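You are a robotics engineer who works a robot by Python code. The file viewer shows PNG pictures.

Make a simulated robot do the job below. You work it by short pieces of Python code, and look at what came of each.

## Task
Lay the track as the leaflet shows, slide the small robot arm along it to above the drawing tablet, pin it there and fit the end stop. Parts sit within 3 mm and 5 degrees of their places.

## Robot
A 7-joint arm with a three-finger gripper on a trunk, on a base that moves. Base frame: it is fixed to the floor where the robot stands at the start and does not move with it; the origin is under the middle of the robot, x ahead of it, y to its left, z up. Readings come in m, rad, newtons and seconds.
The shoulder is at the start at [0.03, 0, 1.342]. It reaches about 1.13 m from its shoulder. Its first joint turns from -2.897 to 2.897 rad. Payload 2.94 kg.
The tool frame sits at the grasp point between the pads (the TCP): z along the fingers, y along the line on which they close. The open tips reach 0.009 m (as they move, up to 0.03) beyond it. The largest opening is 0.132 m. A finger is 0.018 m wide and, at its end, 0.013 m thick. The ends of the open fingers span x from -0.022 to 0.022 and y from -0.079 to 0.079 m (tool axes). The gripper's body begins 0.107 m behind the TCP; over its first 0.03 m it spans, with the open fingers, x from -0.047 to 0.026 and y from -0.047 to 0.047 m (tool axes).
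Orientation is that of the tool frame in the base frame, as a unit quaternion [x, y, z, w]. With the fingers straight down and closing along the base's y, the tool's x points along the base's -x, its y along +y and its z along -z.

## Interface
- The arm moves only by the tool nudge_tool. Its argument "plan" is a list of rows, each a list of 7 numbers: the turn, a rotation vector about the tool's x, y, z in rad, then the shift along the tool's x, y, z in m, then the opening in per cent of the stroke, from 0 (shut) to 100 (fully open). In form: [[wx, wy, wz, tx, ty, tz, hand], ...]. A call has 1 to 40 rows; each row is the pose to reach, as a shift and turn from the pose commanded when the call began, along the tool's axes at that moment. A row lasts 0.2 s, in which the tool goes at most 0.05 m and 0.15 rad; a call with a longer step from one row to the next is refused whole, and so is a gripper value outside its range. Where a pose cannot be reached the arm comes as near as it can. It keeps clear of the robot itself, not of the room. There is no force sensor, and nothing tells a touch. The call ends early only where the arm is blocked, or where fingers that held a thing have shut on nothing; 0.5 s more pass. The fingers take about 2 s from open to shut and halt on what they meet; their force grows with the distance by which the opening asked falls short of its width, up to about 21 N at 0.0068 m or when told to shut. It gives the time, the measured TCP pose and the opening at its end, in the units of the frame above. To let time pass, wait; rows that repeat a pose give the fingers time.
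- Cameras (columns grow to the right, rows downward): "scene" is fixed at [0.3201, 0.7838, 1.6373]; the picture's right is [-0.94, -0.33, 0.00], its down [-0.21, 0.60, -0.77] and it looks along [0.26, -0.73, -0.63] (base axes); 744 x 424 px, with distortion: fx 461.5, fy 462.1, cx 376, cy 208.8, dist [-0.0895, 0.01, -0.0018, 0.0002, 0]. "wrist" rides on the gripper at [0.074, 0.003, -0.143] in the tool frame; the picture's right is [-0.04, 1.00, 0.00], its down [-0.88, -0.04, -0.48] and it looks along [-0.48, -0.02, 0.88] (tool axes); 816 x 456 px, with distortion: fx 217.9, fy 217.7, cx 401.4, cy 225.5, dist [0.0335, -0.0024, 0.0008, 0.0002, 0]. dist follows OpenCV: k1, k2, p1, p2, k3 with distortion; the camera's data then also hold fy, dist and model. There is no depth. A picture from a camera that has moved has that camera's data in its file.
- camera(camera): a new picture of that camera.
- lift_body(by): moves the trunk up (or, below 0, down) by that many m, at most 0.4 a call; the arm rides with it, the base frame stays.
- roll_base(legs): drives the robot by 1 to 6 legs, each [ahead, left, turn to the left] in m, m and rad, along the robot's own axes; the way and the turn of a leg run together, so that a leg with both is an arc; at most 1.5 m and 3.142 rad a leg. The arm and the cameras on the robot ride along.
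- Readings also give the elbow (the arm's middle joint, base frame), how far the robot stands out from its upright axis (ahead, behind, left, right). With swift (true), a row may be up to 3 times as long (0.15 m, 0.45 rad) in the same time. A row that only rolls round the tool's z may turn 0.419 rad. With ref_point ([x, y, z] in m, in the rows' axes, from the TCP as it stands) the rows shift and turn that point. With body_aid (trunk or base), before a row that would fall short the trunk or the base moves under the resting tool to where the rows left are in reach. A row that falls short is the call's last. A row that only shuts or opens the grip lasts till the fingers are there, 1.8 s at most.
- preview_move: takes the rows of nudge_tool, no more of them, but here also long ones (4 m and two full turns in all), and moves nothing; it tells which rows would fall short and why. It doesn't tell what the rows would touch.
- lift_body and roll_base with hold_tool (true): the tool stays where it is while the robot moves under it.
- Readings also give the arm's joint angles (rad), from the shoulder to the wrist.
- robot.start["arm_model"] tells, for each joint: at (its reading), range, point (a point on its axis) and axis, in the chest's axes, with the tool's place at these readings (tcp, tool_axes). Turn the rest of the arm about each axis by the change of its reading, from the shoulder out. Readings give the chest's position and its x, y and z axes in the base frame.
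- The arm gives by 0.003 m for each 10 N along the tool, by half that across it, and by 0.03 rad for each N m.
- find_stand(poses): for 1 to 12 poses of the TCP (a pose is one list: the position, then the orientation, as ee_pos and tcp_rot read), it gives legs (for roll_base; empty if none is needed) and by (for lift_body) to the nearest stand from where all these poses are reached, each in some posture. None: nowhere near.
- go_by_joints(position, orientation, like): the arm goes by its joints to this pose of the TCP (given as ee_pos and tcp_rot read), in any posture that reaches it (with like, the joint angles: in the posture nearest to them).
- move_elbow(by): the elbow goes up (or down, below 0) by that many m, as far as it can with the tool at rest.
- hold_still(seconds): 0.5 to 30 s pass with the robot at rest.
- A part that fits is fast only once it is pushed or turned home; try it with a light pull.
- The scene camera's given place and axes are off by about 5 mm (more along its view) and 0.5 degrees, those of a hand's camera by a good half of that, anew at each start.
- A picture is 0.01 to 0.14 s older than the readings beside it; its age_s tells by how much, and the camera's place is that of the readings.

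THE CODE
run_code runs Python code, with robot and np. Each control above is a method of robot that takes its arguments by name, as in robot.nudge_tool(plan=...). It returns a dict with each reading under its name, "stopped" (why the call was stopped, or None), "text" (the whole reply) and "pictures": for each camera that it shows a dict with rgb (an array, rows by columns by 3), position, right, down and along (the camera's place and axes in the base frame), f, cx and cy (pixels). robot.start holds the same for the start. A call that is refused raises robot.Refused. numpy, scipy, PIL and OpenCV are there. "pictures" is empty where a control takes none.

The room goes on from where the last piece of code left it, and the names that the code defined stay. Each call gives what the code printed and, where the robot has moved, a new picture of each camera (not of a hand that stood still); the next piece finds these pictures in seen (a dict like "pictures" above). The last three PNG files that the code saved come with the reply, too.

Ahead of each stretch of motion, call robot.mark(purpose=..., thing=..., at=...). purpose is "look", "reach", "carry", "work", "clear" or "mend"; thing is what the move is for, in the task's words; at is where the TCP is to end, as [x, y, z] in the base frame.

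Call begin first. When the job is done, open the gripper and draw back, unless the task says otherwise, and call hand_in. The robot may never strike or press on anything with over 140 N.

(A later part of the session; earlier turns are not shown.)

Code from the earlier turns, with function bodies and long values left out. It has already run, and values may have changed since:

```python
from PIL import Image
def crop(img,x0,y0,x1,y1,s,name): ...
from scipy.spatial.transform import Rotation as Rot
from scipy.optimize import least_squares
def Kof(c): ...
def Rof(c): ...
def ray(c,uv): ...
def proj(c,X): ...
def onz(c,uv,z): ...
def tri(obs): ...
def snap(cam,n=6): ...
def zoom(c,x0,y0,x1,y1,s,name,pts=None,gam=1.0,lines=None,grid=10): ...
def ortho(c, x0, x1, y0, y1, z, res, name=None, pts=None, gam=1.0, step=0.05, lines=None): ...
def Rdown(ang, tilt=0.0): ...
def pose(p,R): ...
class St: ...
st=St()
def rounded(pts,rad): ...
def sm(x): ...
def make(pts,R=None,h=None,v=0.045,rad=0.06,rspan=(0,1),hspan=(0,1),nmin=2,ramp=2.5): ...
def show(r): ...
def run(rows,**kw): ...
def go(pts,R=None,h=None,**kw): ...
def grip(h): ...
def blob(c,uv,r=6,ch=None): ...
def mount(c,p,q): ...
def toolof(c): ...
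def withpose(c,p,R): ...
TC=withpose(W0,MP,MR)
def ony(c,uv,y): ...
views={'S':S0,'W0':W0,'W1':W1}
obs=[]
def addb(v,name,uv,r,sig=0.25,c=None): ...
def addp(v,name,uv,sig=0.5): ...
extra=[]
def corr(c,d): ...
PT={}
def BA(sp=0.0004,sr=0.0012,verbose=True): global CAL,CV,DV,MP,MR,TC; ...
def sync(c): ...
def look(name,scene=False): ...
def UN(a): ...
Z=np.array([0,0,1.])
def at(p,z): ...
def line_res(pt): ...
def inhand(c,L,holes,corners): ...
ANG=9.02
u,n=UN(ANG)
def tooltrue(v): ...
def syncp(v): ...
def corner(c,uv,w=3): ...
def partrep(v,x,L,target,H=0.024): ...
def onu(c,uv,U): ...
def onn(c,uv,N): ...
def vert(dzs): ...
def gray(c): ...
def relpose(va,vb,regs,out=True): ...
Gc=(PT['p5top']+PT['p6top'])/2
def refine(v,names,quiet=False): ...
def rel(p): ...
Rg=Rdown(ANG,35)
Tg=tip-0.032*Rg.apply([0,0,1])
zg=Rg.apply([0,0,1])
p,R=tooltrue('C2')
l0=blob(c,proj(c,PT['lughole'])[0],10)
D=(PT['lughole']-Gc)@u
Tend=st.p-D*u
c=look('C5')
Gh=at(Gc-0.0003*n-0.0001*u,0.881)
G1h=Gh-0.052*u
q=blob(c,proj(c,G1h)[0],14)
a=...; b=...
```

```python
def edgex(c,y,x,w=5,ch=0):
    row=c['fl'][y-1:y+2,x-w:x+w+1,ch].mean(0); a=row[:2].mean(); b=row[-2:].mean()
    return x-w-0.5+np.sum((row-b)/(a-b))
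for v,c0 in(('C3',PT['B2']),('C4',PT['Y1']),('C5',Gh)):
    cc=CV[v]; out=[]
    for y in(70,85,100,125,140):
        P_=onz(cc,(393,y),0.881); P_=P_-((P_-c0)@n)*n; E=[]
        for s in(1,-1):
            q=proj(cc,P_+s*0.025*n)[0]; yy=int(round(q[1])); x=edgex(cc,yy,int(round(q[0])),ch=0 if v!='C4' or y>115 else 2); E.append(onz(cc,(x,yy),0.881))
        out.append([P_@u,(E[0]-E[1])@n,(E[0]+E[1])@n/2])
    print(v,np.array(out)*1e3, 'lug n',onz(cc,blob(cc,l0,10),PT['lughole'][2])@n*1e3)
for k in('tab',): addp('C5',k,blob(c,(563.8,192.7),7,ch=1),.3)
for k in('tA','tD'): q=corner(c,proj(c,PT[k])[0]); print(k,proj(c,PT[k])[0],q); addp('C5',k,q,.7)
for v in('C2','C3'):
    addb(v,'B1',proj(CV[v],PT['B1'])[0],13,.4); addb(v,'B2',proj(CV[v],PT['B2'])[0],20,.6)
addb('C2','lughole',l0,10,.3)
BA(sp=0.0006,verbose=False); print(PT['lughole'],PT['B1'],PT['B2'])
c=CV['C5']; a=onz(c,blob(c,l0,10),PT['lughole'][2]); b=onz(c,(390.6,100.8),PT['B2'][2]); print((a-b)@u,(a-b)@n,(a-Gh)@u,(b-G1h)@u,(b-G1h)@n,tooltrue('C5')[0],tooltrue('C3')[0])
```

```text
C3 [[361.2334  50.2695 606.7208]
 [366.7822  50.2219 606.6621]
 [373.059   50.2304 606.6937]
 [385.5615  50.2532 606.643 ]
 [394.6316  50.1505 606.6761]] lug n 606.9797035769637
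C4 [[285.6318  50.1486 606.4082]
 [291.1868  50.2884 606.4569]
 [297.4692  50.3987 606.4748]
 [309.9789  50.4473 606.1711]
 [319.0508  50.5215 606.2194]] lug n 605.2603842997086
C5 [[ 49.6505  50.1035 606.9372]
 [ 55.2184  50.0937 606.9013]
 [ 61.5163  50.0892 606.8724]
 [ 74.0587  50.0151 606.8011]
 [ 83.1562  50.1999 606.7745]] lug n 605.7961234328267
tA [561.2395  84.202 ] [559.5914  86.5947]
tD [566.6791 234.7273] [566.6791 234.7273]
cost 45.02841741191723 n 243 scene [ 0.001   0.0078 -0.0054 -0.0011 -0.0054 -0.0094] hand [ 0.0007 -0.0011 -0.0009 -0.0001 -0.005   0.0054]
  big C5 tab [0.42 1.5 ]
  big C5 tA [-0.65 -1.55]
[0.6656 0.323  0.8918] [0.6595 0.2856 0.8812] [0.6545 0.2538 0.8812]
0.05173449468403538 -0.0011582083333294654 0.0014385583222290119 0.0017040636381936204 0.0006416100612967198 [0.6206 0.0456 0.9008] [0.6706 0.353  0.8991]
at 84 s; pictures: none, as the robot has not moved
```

```python
obs[:]=[o for o in obs if not(o[0]=='C5' and o[1]=='tD')]
def lugcheck(v):
    cc=CV[v]; out=[]
    for y in(70,85,100,125,140):
        P_=onz(cc,(393,y),0.881); P_=P_-((P_-Gh)@n)*n; E=[]
        for s in(1,-1):
            q=proj(cc,P_+s*0.025*n)[0]; yy=int(round(q[1])); E.append(onz(cc,(edgex(cc,yy,int(round(q[0]))),yy),0.881))
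        out.append([P_@u,(E[0]-E[1])@n,(E[0]+E[1])@n/2])
    out=np.array(out); q=blob(cc,proj(cc,G1h)[0],14); l=blob(cc,l0,10); a=onz(cc,l,0.8914); b=onz(cc,q,0.881)
    print(v,q,l,'du %.2f dn %.2f width %.2f'%(((a-b)@u-0.052)*1e3,(a@n-np.polyval(np.polyfit(out[:,0],out[:,2],1),a@u))*1e3,out[:,1].mean()*1e3))
lugcheck('C5')
go([st.p+0.0008*u+0.0011*n],nmin=2)
c=look('C6'); lugcheck('C6')
```

```text
C5 [390.8378 100.6242] [399.6656 189.5496] du 0.16 dn -0.97 width 50.66
stopped None t 85.0 pos [0.6216 0.0472 0.9003] meas-cmd mm [-1.5  0.  -0.6] rot err [-0.0071  0.002  -0.0044] w 0.0657 q [-0.113, 0.564, 1.072, 1.033, 1.166, 0.639, -2.327] chest [0.0082, -0.1656, 1.3409]
C6 tool [0.6223 0.0459 0.9003] minus cmd [-0.9 -1.3 -0.7] [-0.0071  0.0039 -0.0028]
C6 [392.9874  99.5701] [399.6315 189.5635] du 0.18 dn 0.19 width 50.33
at 85 s; pictures: scene, wrist
```

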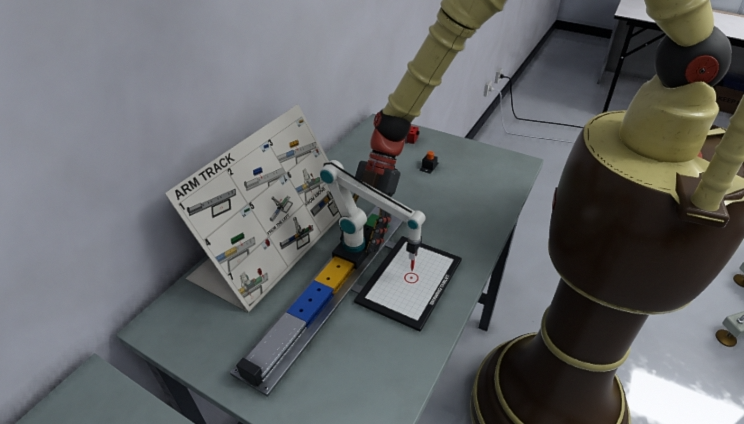

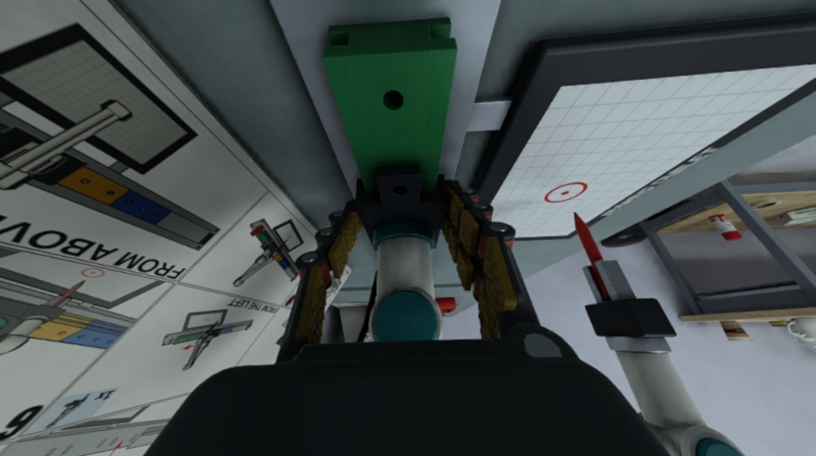

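```python
obs[:]=[o for o in obs if o[1]!='pin']; PT.pop('pin')
addp('Y1','pin',(511.6,71.0),.4); addp('G2','pin',(673.6,320.4),.4); addp('W1','pin',(351.3,285.0),.6)
for k,a,b in(('h1',(471.5,46),(633,286.8)),('h2',(530.5,35),(680,284.2)),('h4',(469.5,110),(618.3,315.5)),('scr',(487.6,36.6),(630.6,260))):
    addp('Y1',k,a,.5); addp('G2',k,b,.5)
BA(sp=0.0006,verbose=False)
for k in('pin','h1','h2','h4','scr','r1','r2'): print(k,PT[k])
print((PT['h2']+PT['h4'])/2,np.linalg.norm(PT['h1']-PT['h2']),np.degrees(np.arctan2(*(PT['h4']-PT['h1'])[:2])))
zk=PT['pin'][2]
print([np.linalg.norm((onz(CV['Y1'],p,z)-PT['pin'])[:2]) for p,z in(((495.6,75),zk),((508,89),zk),((515,52.5),zk),((491.5,77),zk-.002),((515,48.8),zk-.002),((505,92.5),zk-.002),((482.3,80),PT['h1'][2]))])
Q=[onz(CV['G2'],p,PT['r1'][2]) for p in[(518.3,160),(563.8,148.3),(558,217.5),(519,225.7),(518.3,160)]]; print(np.array(Q),np.linalg.norm(np.diff(Q,axis=0),axis=1))
Image.fromarray(views['T1']['rgb'][340:456,130:260]).rotate(-90,expand=True).resize((116*7,130*7),Image.BICUBIC).save('a.png')
Image.fromarray(views['G3']['rgb'][170:290,0:150]).rotate(-90,expand=True).resize((120*7,150*7),Image.BICUBIC).save('b.png')
```

```text
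cost 44.14774925513787 n 245 scene [ 0.0012  0.0079 -0.0055 -0.0011 -0.0056 -0.0093] hand [ 0.0007 -0.0011 -0.0008 -0.0002 -0.0051  0.0055]
  big C5 tab [0.28 1.11]
  big C5 tA [-0.78 -1.93]
pin [ 0.5565 -0.3589  0.8991]
h1 [ 0.5715 -0.3791  0.8789]
h2 [ 0.5368 -0.3739  0.8792]
h4 [ 0.5772 -0.3441  0.879 ]
scr [ 0.553  -0.3837  0.8536]
r1 [ 0.6502 -0.5061  0.8855]
r2 [ 0.6505 -0.4821  0.8855]
[ 0.557  -0.359   0.8791] 0.03515017840231967 9.186435851434247
[np.float64(0.008910296853865091), np.float64(0.008742515025326374), np.float64(0.008348739961205722), np.float64(0.010553588669303756), np.float64(0.010303510206654477), np.float64(0.010411550770572865), np.float64(0.010235059877084554)]
[[ 0.6632 -0.5183  0.8855]
 [ 0.6375 -0.5179  0.8855]
 [ 0.638  -0.4701  0.8855]
 [ 0.6638 -0.4705  0.8855]
 [ 0.6632 -0.5183  0.8855]] [0.0257 0.0477 0.0258 0.0477]
at 85 s; pictures: a.png, b.png
```

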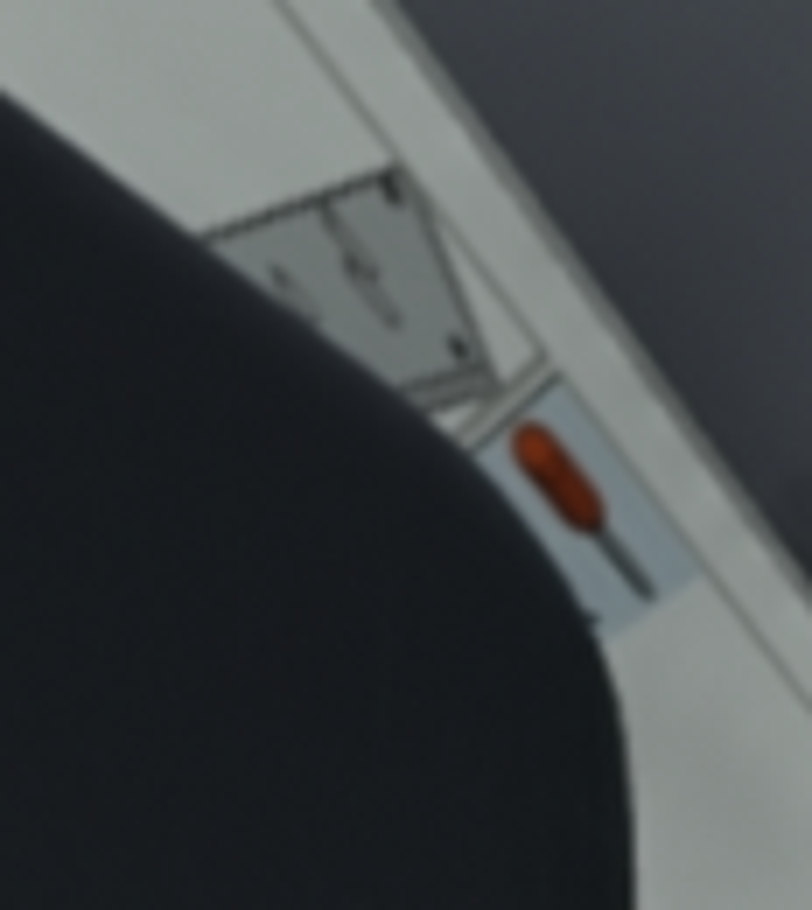

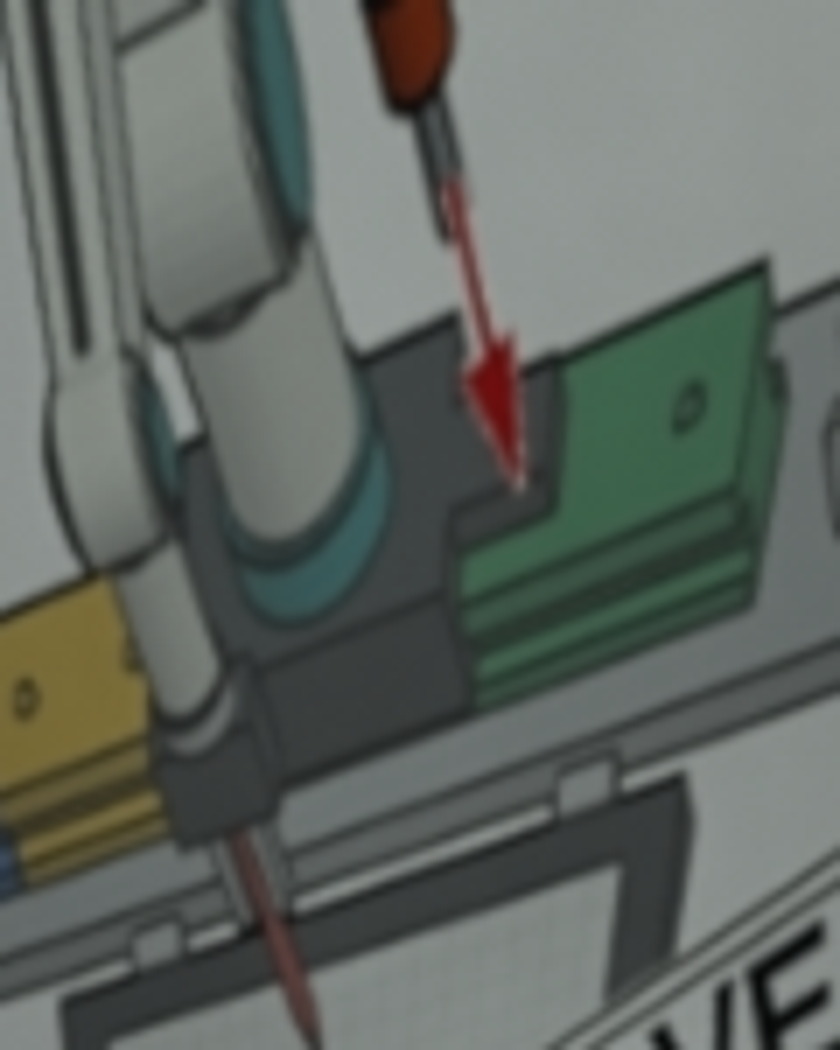

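```python
Sa=snap('scene',4)
robot.mark(purpose='clear',thing='small robot arm',at=list(st.p-0.06*zg))
grip(64)
c=look('C7'); lugcheck('C7')
assert st.r['width']>0.08
Rp=Rdown(ANG,11); zp=Rp.apply([0,0,1]); K=np.array([0.5567,-0.3589,0.8905]); Tp=K-0.025*zp; print(Tp)
robot.mark(purpose='reach',thing='pin',at=list(Tp))
st.p=st.p+np.array([-0.0008,-0.0002,-0.0003])
go([st.p-0.10*zg,Tp-0.07*zp,Tp-0.03*zp],Rp,34,rad=[0.05,0.04],rspan=(0.12,0.9),hspan=(0.25,0.8),ramp=3.5)
c=look('P1')
zoom(c,340,130,470,250,8,'a.png',pts=proj(c,[PT[k] for k in('pin','h1','h2','h4','scr')]),grid=5)
Sb=snap('scene',5); zoom(Sb,300,190,450,310,8,'b.png',gam=.7)
```

```text
stopped None t 86.6 pos [0.6221 0.0475 0.9008] meas-cmd mm [-1.   0.3 -0.1] rot err [-0.0012  0.0029  0.0005] w 0.0848 q [-0.112, 0.569, 1.068, 1.03, 1.166, 0.646, -2.327] chest [0.007, -0.1666, 1.3404]
C7 tool [0.6231 0.0464 0.8994] minus cmd [ 0.  -0.8 -1.5] [-0.0015  0.0039 -0.0022]
C7 [394.0538  98.1732] [399.2439 188.0661] du -1.39 dn 0.39 width 50.24
[ 0.556  -0.3636  0.915 ]
stopped None t 90.7 pos [ 0.5553 -0.3683  0.9458] meas-cmd mm [0.2 1.  1.3] rot err [0.0056 0.0017 0.0026] w 0.0446 q [0.454, 0.447, 0.929, 1.23, 0.332, 0.616, -2.15] chest [0.0065, -0.1697, 1.3403]
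P1 tool [ 0.556  -0.3677  0.9448] minus cmd [0.9 1.6 0.4] [0.0062 0.0008 0.0013]
at 91 s; pictures: scene, wrist, a.png, b.png
```

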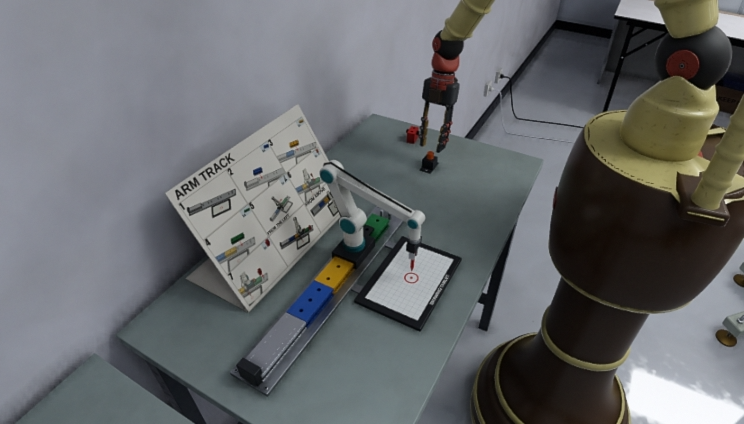

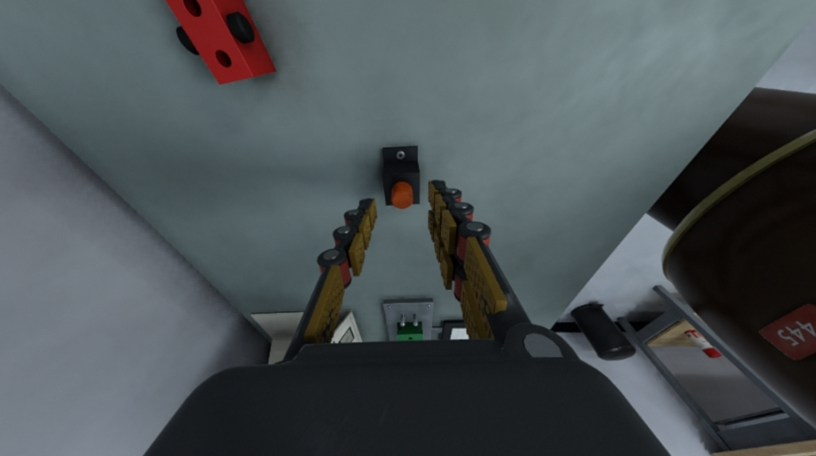

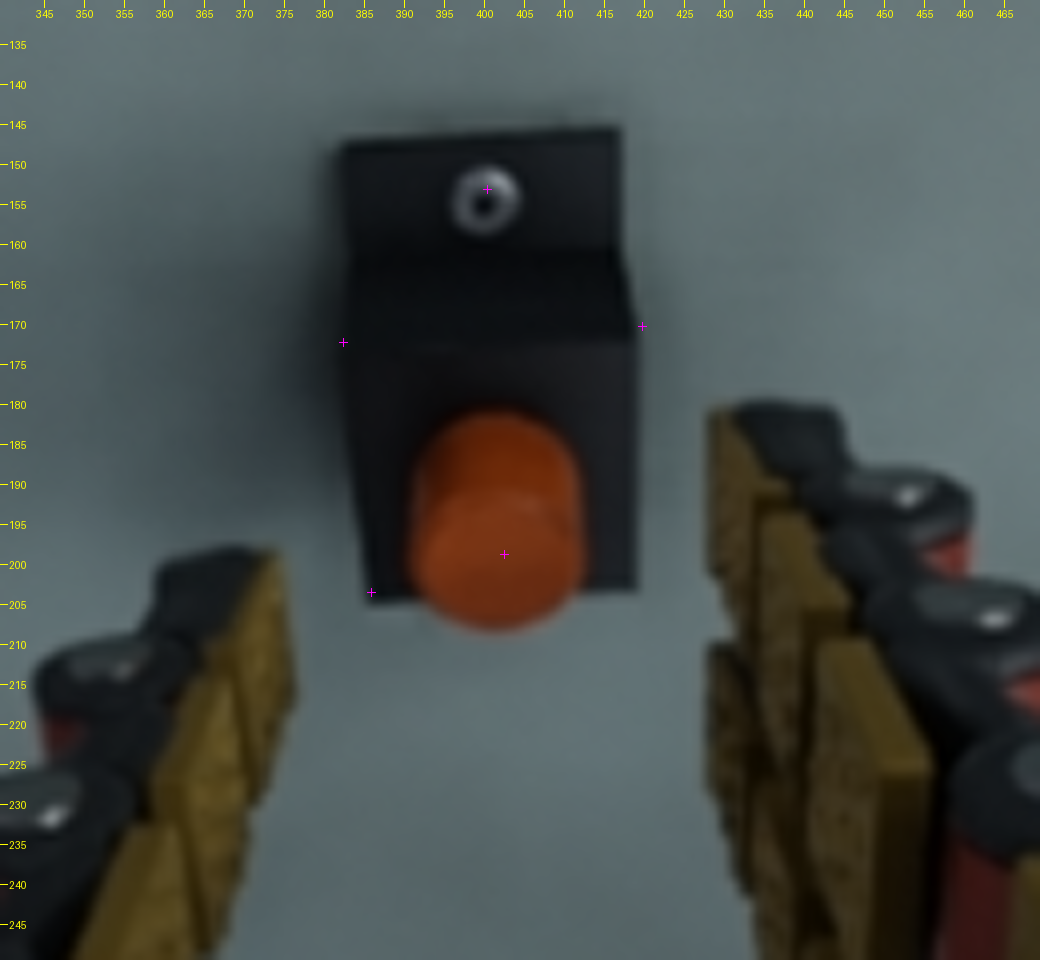

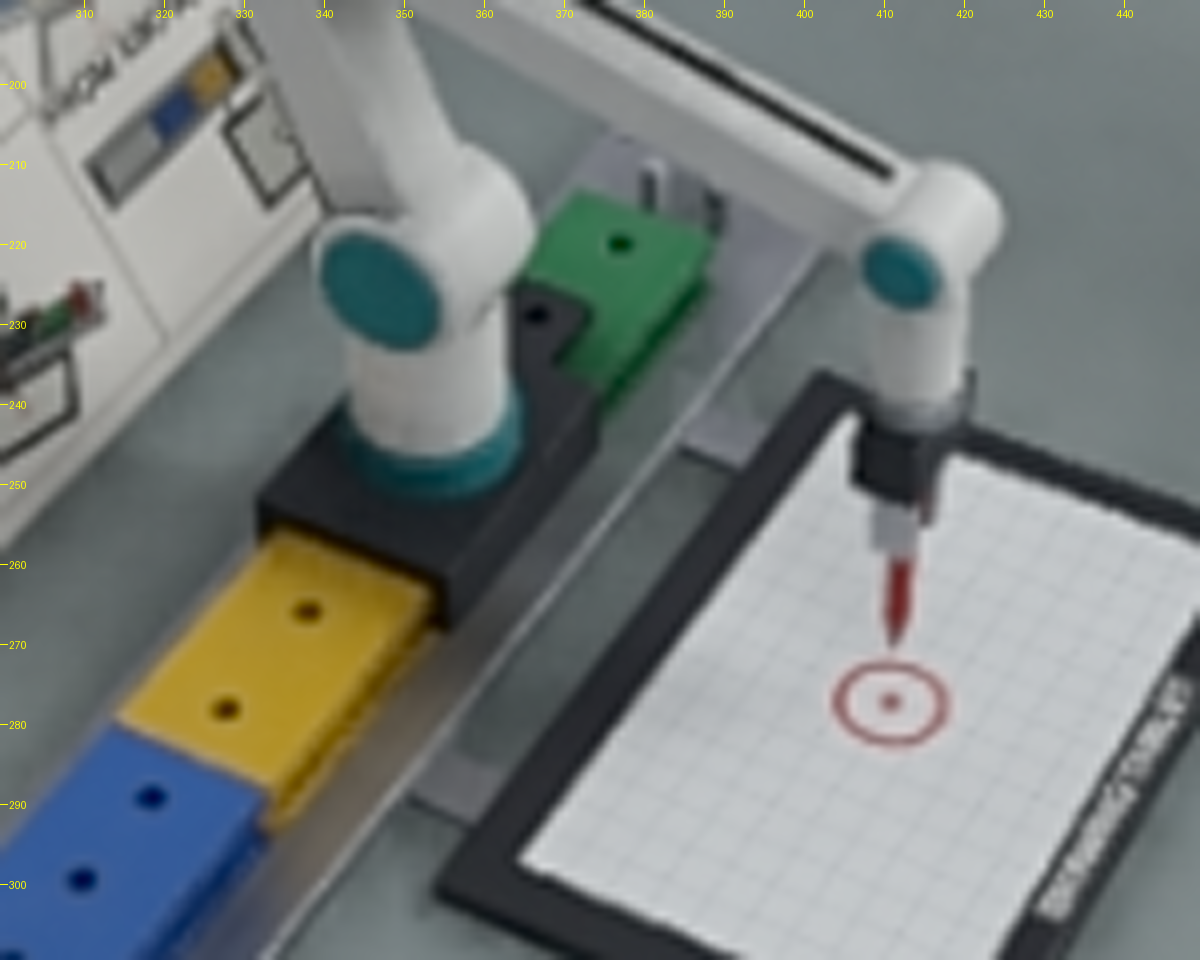

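```python
addp('P1','pin',(401.7,200.2),.4); addp('P1','scr',(400.1,154.9),.4); addp('P1','h4',(385.2,205),.5); addb('P1','r2',proj(c,PT['r2'])[0],11,.4)
PT['L']=at(Gh,0.8914); PT['Gn']=G1h.copy()
for v in('C6','C7'):
    cc=CV[v]; addb(v,'L',l0,10,.3); addb(v,'Gn',proj(cc,G1h)[0],14,.4); addp(v,'tab',blob(cc,proj(cc,PT['tab'])[0],7,ch=1),.3); addp(v,'tA',corner(cc,proj(cc,PT['tA'])[0]+[-1,1.5],4)+[-.5,-.6],.6)
addp('S','L',blob(Sb,(366.6,228.8),3),.25); addp('S','Gn',blob(Sb,(376.9,219.9),3),.25)
extra.append(lambda pt:np.array([pt['Gn'][2]-pt['B2'][2],pt['L'][2]-pt['lughole'][2]])/0.0003)
BA(sp=0.0007,sr=0.0014,verbose=False)
for k in('L','Gn','p6top','lughole','pin','h1'): print(k,PT[k],(PT[k]@u).round(4),(PT[k]@n).round(4))
print((PT['L']-PT['Gn'])@u, 'tool-cmd',tooltrue('P1')[0]-st.p)
print('tips',ony(TC,(374.4,197.8),-.0223),ony(TC,(428,180.5),.0223))
for uv,x in(((374.4,197.8),.009),((376.4,216.8),-.009),((428,180.5),.022),((428,201),.004),((428,210),-.004),((427.8,228.5),-.022),((435,179.5),.022)):
    d=ray(TC,uv); print(TC['position']+d*(x-TC['position'][0])/d[0])
```

```text
cost 75.88465078205202 n 269 scene [ 0.001   0.0076 -0.0057 -0.0013 -0.0055 -0.0094] hand [ 0.0008 -0.0009 -0.0009 -0.0001 -0.005   0.0056]
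  big C5 tab [0.25 0.94]
  big C5 tA [-0.94 -1.91]
  big C6 tab [0.37 1.9 ]
  big C7 L [0.29 0.63]
  big C7 tab [-0.28 -1.97]
L [0.617  0.0171 0.8915] 0.1136 0.6067
Gn [ 0.6086 -0.034   0.8812] 0.0619 0.6064
p6top [ 0.6086 -0.0346  0.8711] 0.0613 0.6065
lughole [0.6657 0.3234 0.8915] 0.4238 0.6068
pin [ 0.5568 -0.3587  0.8994] -0.267 0.6062
h1 [ 0.5717 -0.3788  0.8792] -0.2845 0.624
0.05174892774260956 tool-cmd [0.0004 0.0004 0.0005]
tips [ 0.0096 -0.0223  0.0281] [0.0215 0.0223 0.03  ]
[ 0.009  -0.0225  0.0297]
[-0.009  -0.0228  0.0301]
[0.022  0.0221 0.0284]
[0.004  0.0224 0.0294]
[-0.004   0.0224  0.0286]
[-0.022   0.0223  0.0282]
[0.022  0.0279 0.0302]
at 91 s; pictures: none, as the robot has not moved
```

```python
obs[:]=[o for o in obs if not(o[0] in('C5','C6','C7') and o[1]=='tab')]
K=at(PT['pin'],0.8905); Tp=K-0.025*zp
st.R=Rot.from_rotvec([0.002,0.001,0])*st.R
go([Tp],Rp,v=0.01)
c=look('P2')
zoom(c,360,150,450,240,10,'a.png',pts=proj(c,[PT[k] for k in('pin','h1','h2','h4','scr')]),grid=5,gam=.7)
print(proj(c,[PT['pin'],PT['scr']]))
```

```text
stopped None t 92.2 pos [ 0.5566 -0.3618  0.916 ] meas-cmd mm [0.5 1.7 1. ] rot err [-0.0018 -0.0021  0.0037] w 0.0446 q [0.44, 0.504, 0.929, 1.216, 0.347, 0.567, -2.159] chest [0.0067, -0.1698, 1.3403]
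P2 tool [ 0.5557 -0.3622  0.9153] minus cmd [-0.4  1.2  0.2] [-0.0024  0.0003  0.002 ]
[[401.0528 213.7937]
 [399.0594 161.0454]]
at 92 s; pictures: scene, wrist, a.png
```

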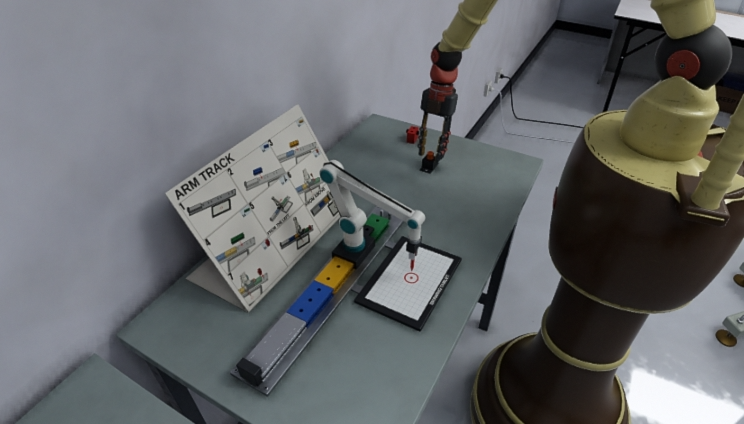

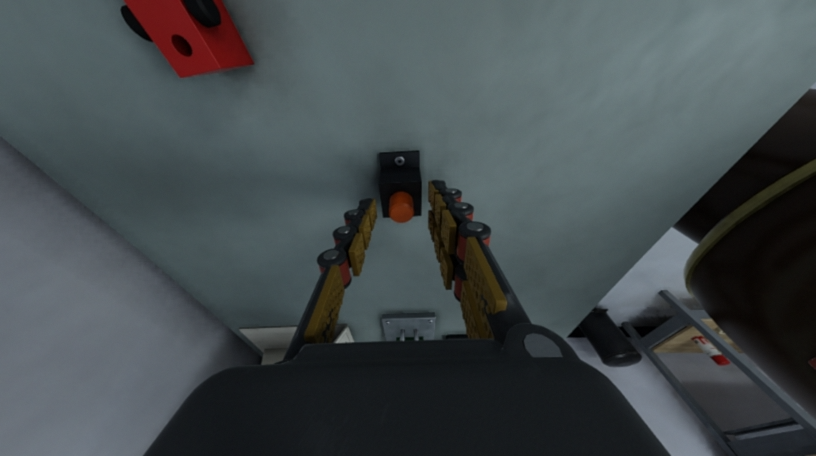

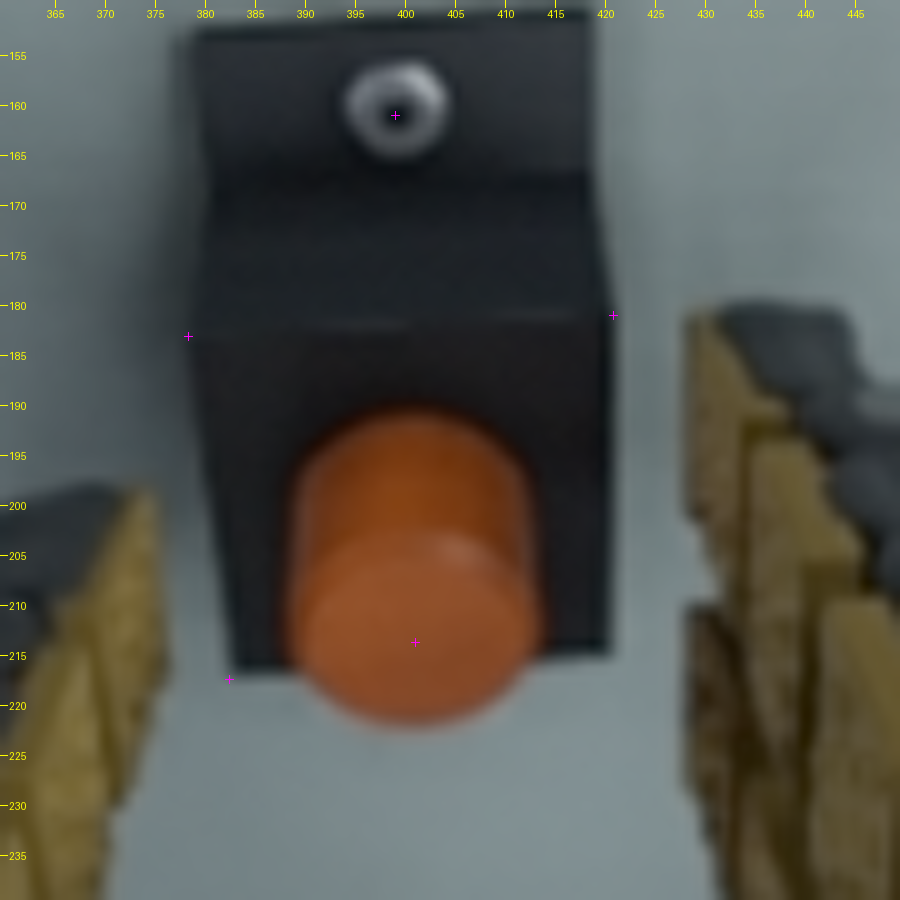

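```python
addp('P2','pin',(400.9,213.3),.4); addp('P2','scr',(399.2,160.9),.4)
d=list(map(float,st.R.inv().apply(-0.0011*u-0.0005*Z)))
run([[0,0,0]+d+[28.],[0,0,0]+d+[0.]])
c=look('P3')
zoom(c,360,150,450,240,10,'a.png',pts=proj(c,[PT[k] for k in('pin','h1','h2','h4','scr')]),grid=5,gam=.7)
```

```text
stopped None t 93.3 pos [ 0.5554 -0.3637  0.916 ] meas-cmd mm [-0.5  0.8  1.5] rot err [ 0.0029  0.0022 -0.0002] w 0.0198 q [0.443, 0.508, 0.927, 1.215, 0.347, 0.572, -2.161] chest [0.0066, -0.1698, 1.3403]
P3 tool [ 0.5549 -0.3637  0.9145] minus cmd [-0.9  0.8 -0.1] [0.0011 0.0025 0.0005]
at 93 s; pictures: scene, wrist, a.png
```

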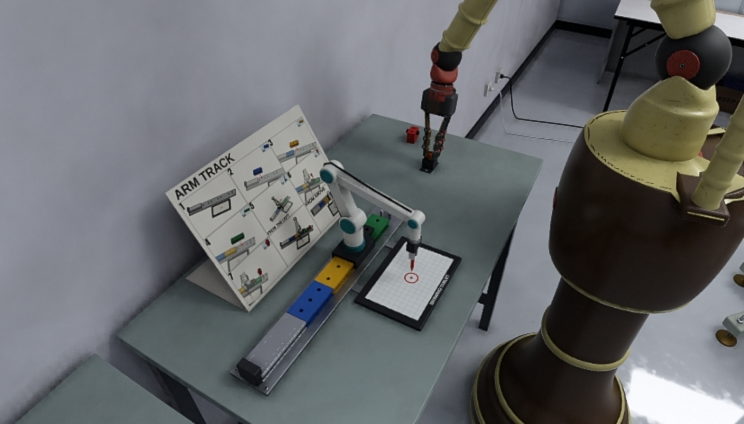

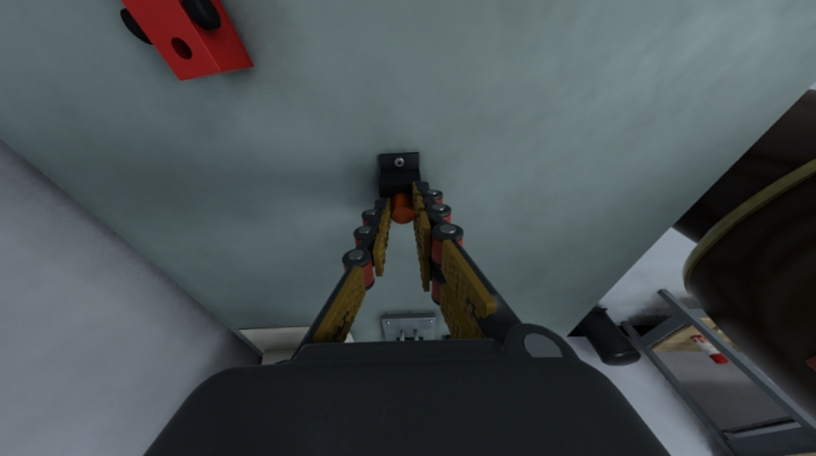

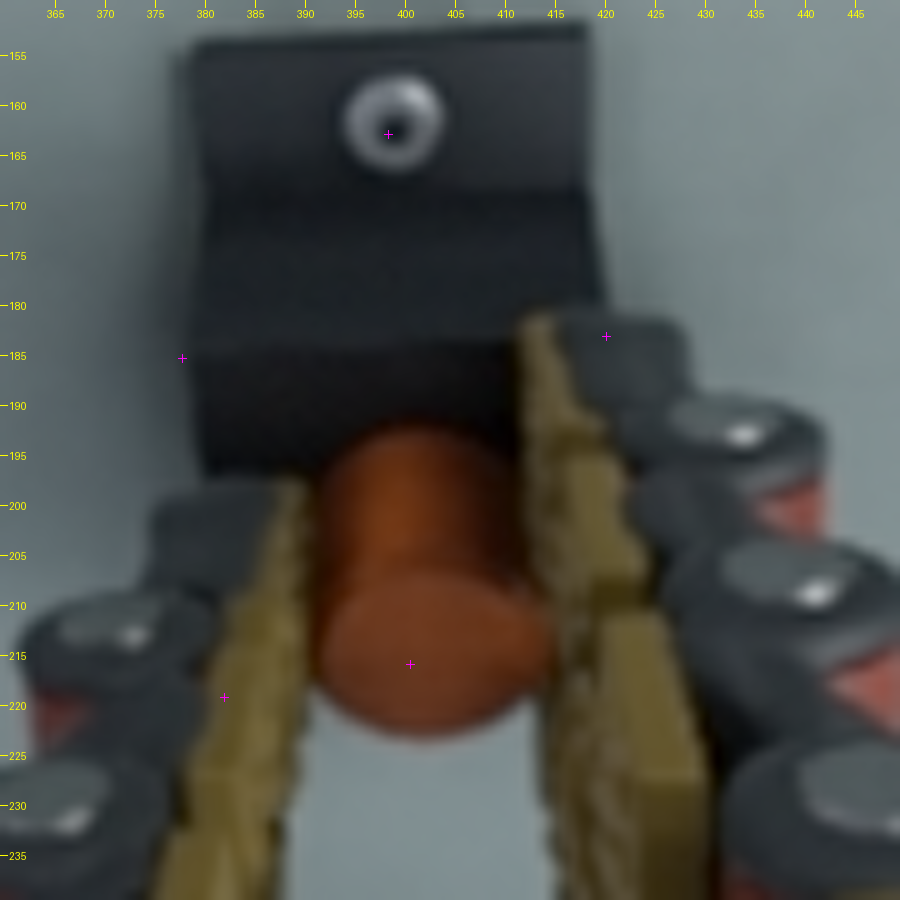

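```python
Lh=PT['L'].copy(); Tl=Tp+(at(Lh,Lh[2])-at(PT['pin'],0.8792)); print(Tl)
robot.mark(purpose='carry',thing='pin',at=list(Tl))
p0,R0=st.p.copy(),st.R
up=[0.002,0.007,0.015,0.026,0.038]
rows=[[0,0,0]+list(map(float,R0.inv().apply([0,0,z])))+[0.] for z in up]
st.p=p0+up[-1]*Z
r2=make([at(st.p,0.99),at(Tl-0.05*u,0.98),at(Tl-0.022*u,0.969)],rad=0.03,ramp=3)
st.p=p0
rows+=[r[:3]+[r[3+j]+rows[len(up)-1][3+j] for j in range(3)]+[0.] for r in r2]
run(rows)
c=look('P4')
zoom(c,360,130,450,240,10,'a.png',grid=5,gam=.7,pts=proj(c,[PT['L'],PT['Gn']]))
Sc=snap('scene',6); zoom(Sc,345,180,400,240,18,'b.png',gam=.7,grid=5)
```

```text
[0.6162 0.0124 0.9273]
stopped None t 97.8 pos [ 0.6125 -0.0081  0.9681] meas-cmd mm [-0.3  1.2 -0.9] rot err [0.0013 0.0006 0.0024] w 0.0198 q [-0.188, 0.447, 0.853, 1.278, 0.368, 0.525, -1.546] chest [0.0076, -0.1653, 1.3412]
P4 tool [ 0.6134 -0.0083  0.9685] minus cmd [ 0.6  1.  -0.5] [0.0003 0.0004 0.0017]
at 98 s; pictures: scene, wrist, a.png, b.png
```

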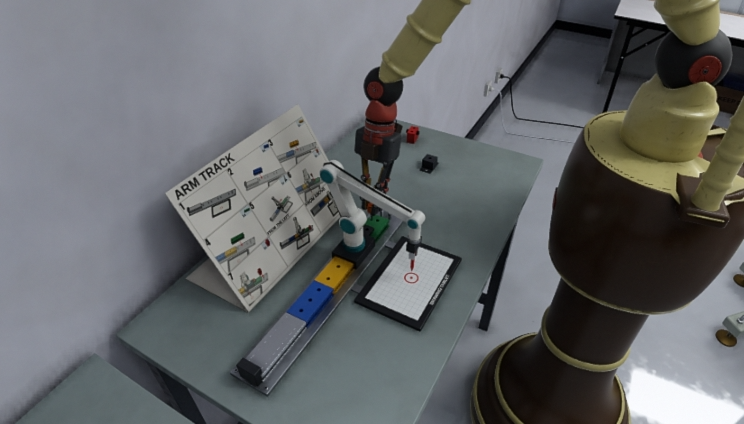

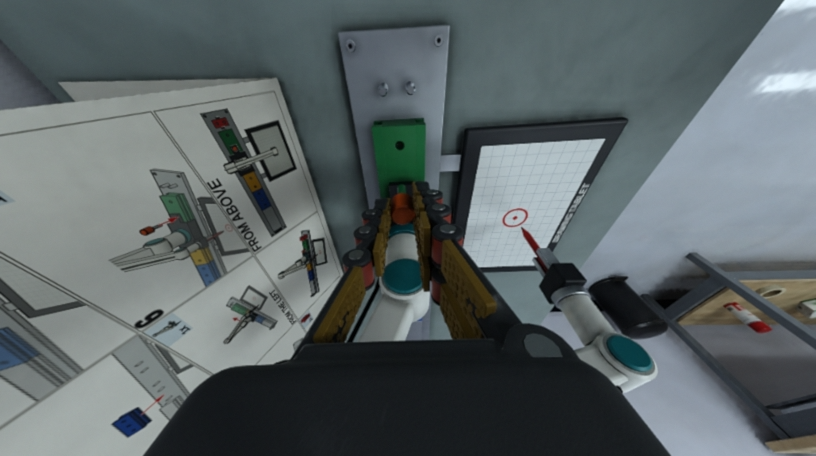

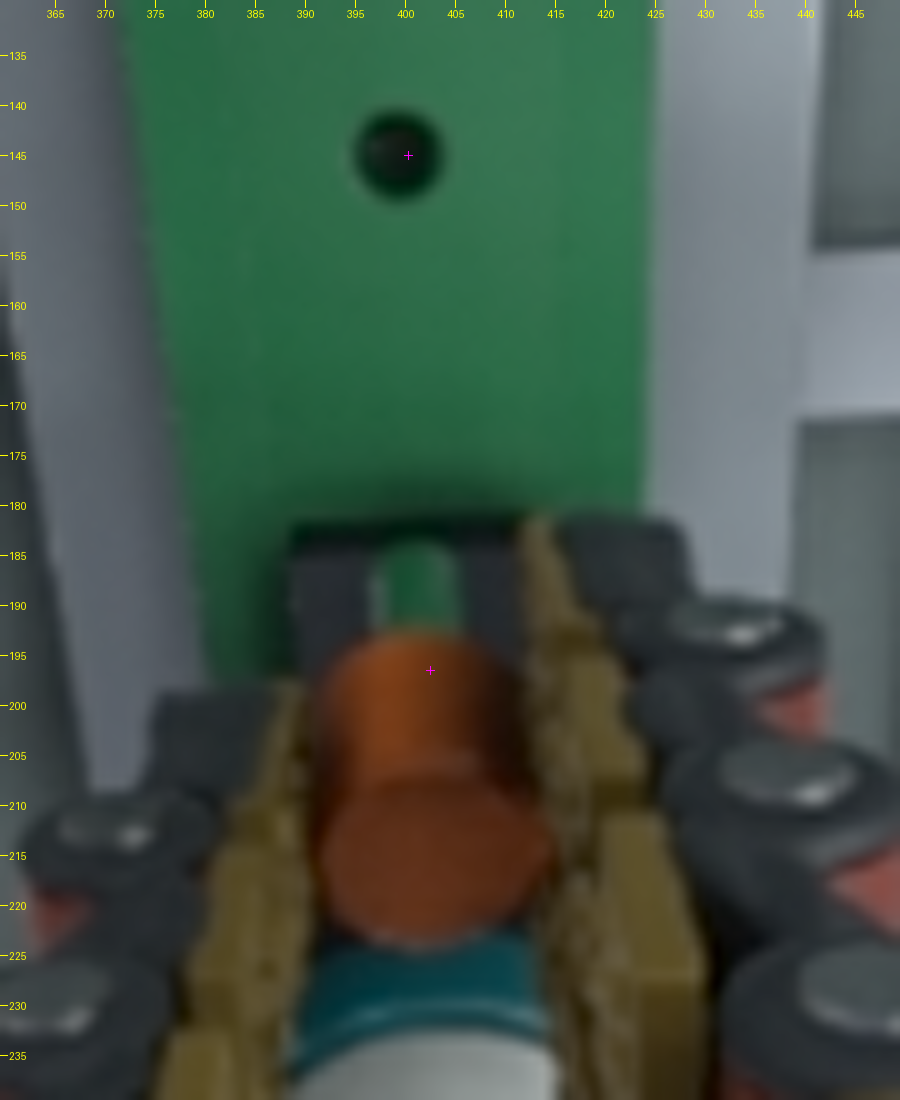

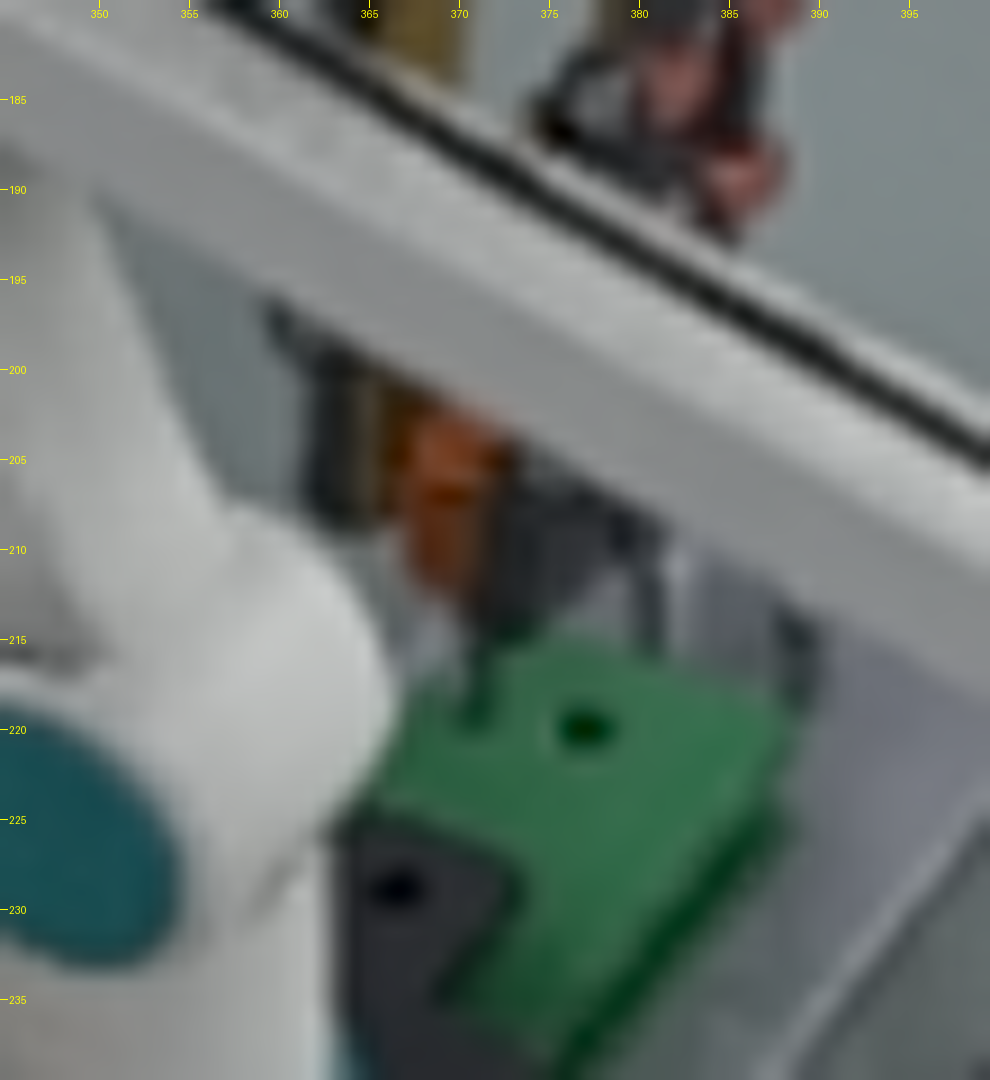

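```python
addb('P4','Gn',(399.4,145),8,.3); addp('P4','tab',blob(c,proj(c,PT['tab'])[0],4,ch=1),.3)
for k in('tA','tB'): q=corner(c,proj(c,PT[k])[0]); print(k,proj(c,PT[k])[0],q); addp('P4',k,q,.7)
addp('P3','scr',(399.0,162.3),.4); addb('P3','r2',proj(CV['P3'],PT['r2'])[0],14,.5); addb('P2','r2',proj(CV['P2'],PT['r2'])[0],14,.5); addp('P3','h1',(378.2,184.7),.6)
BA(sp=0.0007,sr=0.0014,verbose=False)
c=CV['P4']; p3,R3=tooltrue('P3'); p4,R4=tooltrue('P4'); p2,R2=tooltrue('P2')
kt=R3.inv().apply(PT['pin']-p3); print('knob top in tool',kt,'tool-cmd',p4-st.p)
th=np.linspace(0,2*np.pi,72)
def ring(top,ax,s,r):
    e1=np.cross(ax,n); e1/=np.linalg.norm(e1); e2=np.cross(ax,e1); return top+s*ax+r*(np.outer(np.cos(th),e1)+np.outer(np.sin(th),e2))
def sil(cam,top,ax,L):
    a=np.vstack([proj(cam,ring(top,ax,0,.0087)),proj(cam,ring(top,ax,0.0015,.010))]); b=proj(cam,ring(top,ax,.02,.010)); t=np.vstack([proj(cam,ring(top,ax,.02+L,.0027)),proj(cam,ring(top,ax,.019+L,.0037))])
    return a,b,t
a,b,t=sil(CV['P2'],PT['pin'],-Z,.026); print('P2 model',a[:,1].max(),b[:,1].min(),'seen 222.5 190.5')
top=p4+R4.apply(kt)
for tl in(-4,-2,0,2,4,6):
  for L in(.024,.026,.028,.030):
    ax=-np.cos(np.radians(tl))*Z+np.sin(np.radians(tl))*u
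    tp_=top-0.008*Z-0.008*ax
    a,b,t=sil(c,tp_,ax,L); A,B,T_=sil(CV['S'],tp_,ax,L)
    print(tl,L,np.round([a[:,1].max()-224,b[:,1].min()-192.4,t[:,1].min()-183.4,t[:,0].mean()-401,a[:,0].mean()-402.5,T_[:,1].max()-220.3,T_[:,0].mean(),B[:,1].max()-213.2],1))
zoom(c,385,175,420,230,20,'a.png',grid=5,gam=.6)
dd=dict(Sc); dd['fl']=np.clip(128+3*(Sc['fl']-Sb['fl']*Sc['fl'][240:260,380:395].mean()/Sb['fl'][240:260,380:395].mean()),0,255); zoom(dd,358,198,388,232,25,'b.png',grid=2)
```

```text
tA [482.0969 145.8971] [481.12   146.1207]
tB [606.5155 137.6522] [604.9883 138.4038]
cost 39.44061554131888 n 283 scene [ 0.0007  0.007  -0.0053 -0.0015 -0.0052 -0.0095] hand [ 0.0007 -0.0008 -0.0012  0.0007 -0.0049  0.0053]
knob top in tool [-0.0015 -0.0006  0.0159] tool-cmd [-0.0001  0.001  -0.0001]
P2 model 222.0025664475483 189.95323573653974 seen 222.5 190.5
-4 0.024 [ -0.5  -1.3  -0.7  -0.4  -1.4  -1.9 371.2   0.1]
-4 0.026 [ -0.5  -1.3  -1.8  -0.4  -1.4  -1.3 371.2   0.1]
-4 0.028 [ -0.5  -1.3  -3.   -0.4  -1.4  -0.7 371.3   0.1]
-4 0.03 [ -0.5  -1.3  -4.1  -0.4  -1.4  -0.1 371.3   0.1]
-2 0.024 [ -0.5  -1.1   0.4  -0.3  -1.4  -1.6 371.    0.1]
-2 0.026 [ -0.5  -1.1  -0.7  -0.3  -1.4  -1.  371.    0.1]
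-2 0.028 [ -0.5  -1.1  -1.8  -0.4  -1.4  -0.4 371.    0.1]
-2 0.03 [ -0.5  -1.1  -2.8  -0.4  -1.4   0.2 371.    0.1]
0 0.024 [ -0.4  -0.9   1.5  -0.3  -1.4  -1.3 370.7   0.1]
0 0.026 [ -0.4  -0.9   0.4  -0.3  -1.4  -0.7 370.7   0.1]
0 0.028 [ -0.4  -0.9  -0.6  -0.3  -1.4  -0.1 370.7   0.1]
0 0.03 [ -0.4  -0.9  -1.6  -0.3  -1.4   0.6 370.7   0.1]
2 0.024 [ -0.4  -0.6   2.5  -0.2  -1.4  -1.1 370.5   0.1]
2 0.026 [ -0.4  -0.6   1.6  -0.2  -1.4  -0.4 370.4   0.1]
2 0.028 [ -0.4  -0.6   0.6  -0.2  -1.4   0.2 370.4   0.1]
2 0.03 [ -0.4  -0.6  -0.3  -0.2  -1.4   0.9 370.4   0.1]
4 0.024 [ -0.4  -0.4   3.7  -0.1  -1.5  -0.8 370.2   0.1]
4 0.026 [ -0.4  -0.4   2.7  -0.1  -1.5  -0.1 370.2   0.1]
4 0.028 [ -0.4  -0.4   1.9  -0.1  -1.5   0.5 370.1   0.1]
4 0.03 [ -0.4  -0.4   1.   -0.1  -1.5   1.2 370.1   0.1]
6 0.024 [ -0.4  -0.1   4.8  -0.1  -1.5  -0.6 369.9   0.1]
6 0.026 [ -0.4  -0.1   3.9  -0.1  -1.5   0.1 369.9   0.1]
6 0.028 [ -0.4  -0.1   3.1  -0.1  -1.5   0.8 369.9   0.1]
6 0.03 [ -0.4  -0.1   2.3  -0.1  -1.5   1.4 369.8   0.1]
at 98 s; pictures: a.png, b.png
```

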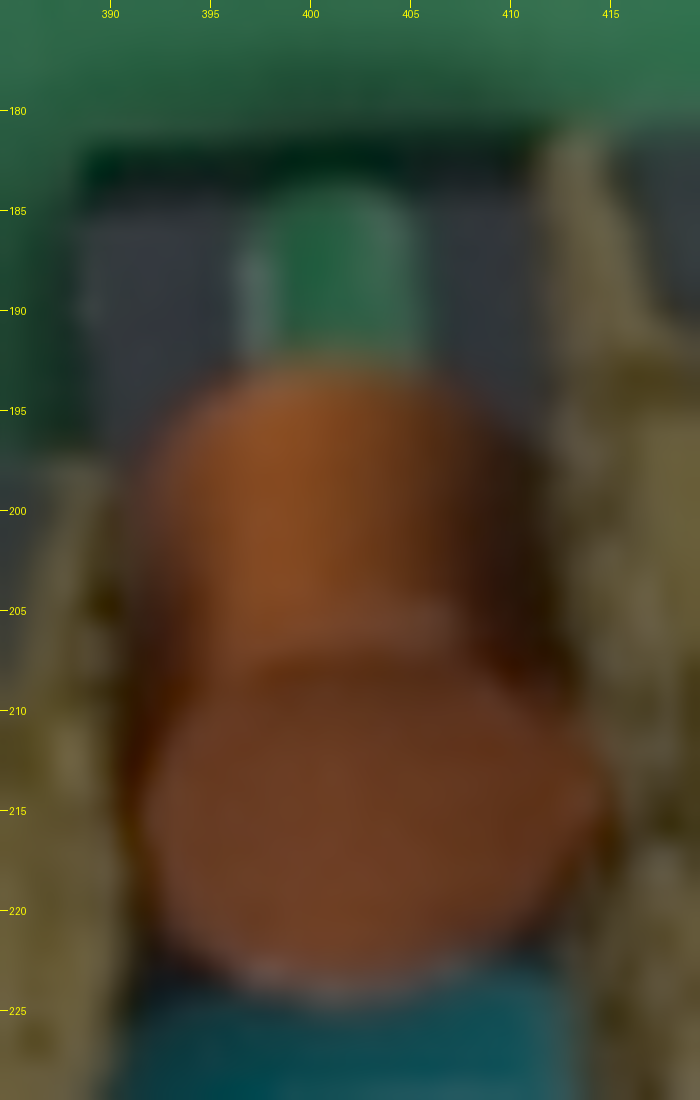

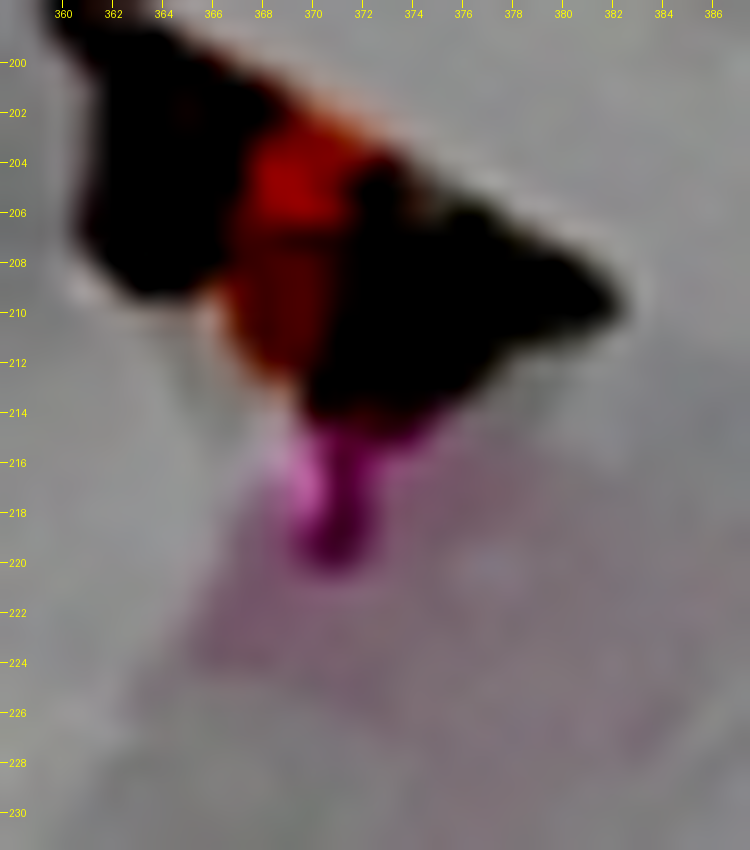

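```python
tl=np.radians(1.0); ax=-np.cos(tl)*Z+np.sin(tl)*u; tipw=top-0.008*Z+0.040*ax-0.0003*n
tipt=R4.inv().apply(tipw-p4); Lh=PT['L'].copy(); print(tipw,Lh,(tipw-Lh)@u,(tipw-Lh)@n)
d=Lh+0.004*Z-tipw
go([st.p+at(d,-0.002),st.p+d],v=0.008,rad=0.006)
look('P5'); REFV='P4'; FP=['tA','tB','Gn']
def refine2(v):
    c=corr(views[v],CAL[6:12]); X=[];U=[];W=[]; ref={o[1]:o for o in obs if o[0]==REFV}
    for k in('tA','tB','Gn','tab'):
        p=proj(c,PT[k])[0]; q=corner(c,p) if k in('tA','tB') else blob(c,p,4 if k=='tab' else 8,ch=1 if k=='tab' else None)
        q=q-(ref[k][2]-proj(CV[REFV],PT[k])[0]); X.append(PT[k]);U.append(q);W.append(.5 if k in('tA','tB') else .15)
    W=np.array(W)[:,None]
    s=least_squares(lambda d:np.r_[((proj(corr(c,d),X)-U)/W).ravel(),d[:3]/0.0007,d[3:]/0.0012],np.zeros(6),x_scale=0.001,loss='soft_l1')
    CV[v]=corr(c,s.x); p,R=tooltrue(v); t=p+R.apply(tipt)-Lh; print('cost',round(s.cost,1),'tool-cmd',((p-st.p)*1e3).round(1),'tip u,n,z mm',np.round([t@u*1e3,t@n*1e3,t[2]*1e3],2)); return CV[v],t
c,t=refine2('P5')
zoom(c,370,160,435,235,12,'a.png',grid=5,gam=.6,pts=proj(c,[Lh]))
Sd=snap('scene',6); zoom(Sd,345,190,400,245,15,'b.png',gam=.7,grid=5)
```

```text
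[ 0.6138 -0.0033  0.9056] [0.6171 0.0167 0.8917] -0.020205215527787274 -0.00013867425560720932
stopped None t 99.3 pos [0.616  0.0107 0.9583] meas-cmd mm [-0.1  0.1 -0.8] rot err [-0.0001  0.002   0.0041] w 0.0198 q [-0.22, 0.483, 0.846, 1.25, 0.368, 0.518, -1.515] chest [0.0079, -0.1651, 1.3412]
P5 tool [0.6153 0.0117 0.9572] minus cmd [-0.8  1.1 -1.9] [-0.0008  0.0038  0.0032]
cost 2.1 tool-cmd [ 0.5  0.7 -1.4] tip u,n,z mm [-0.34  0.43  2.74]
at 99 s; pictures: scene, wrist, a.png, b.png
```

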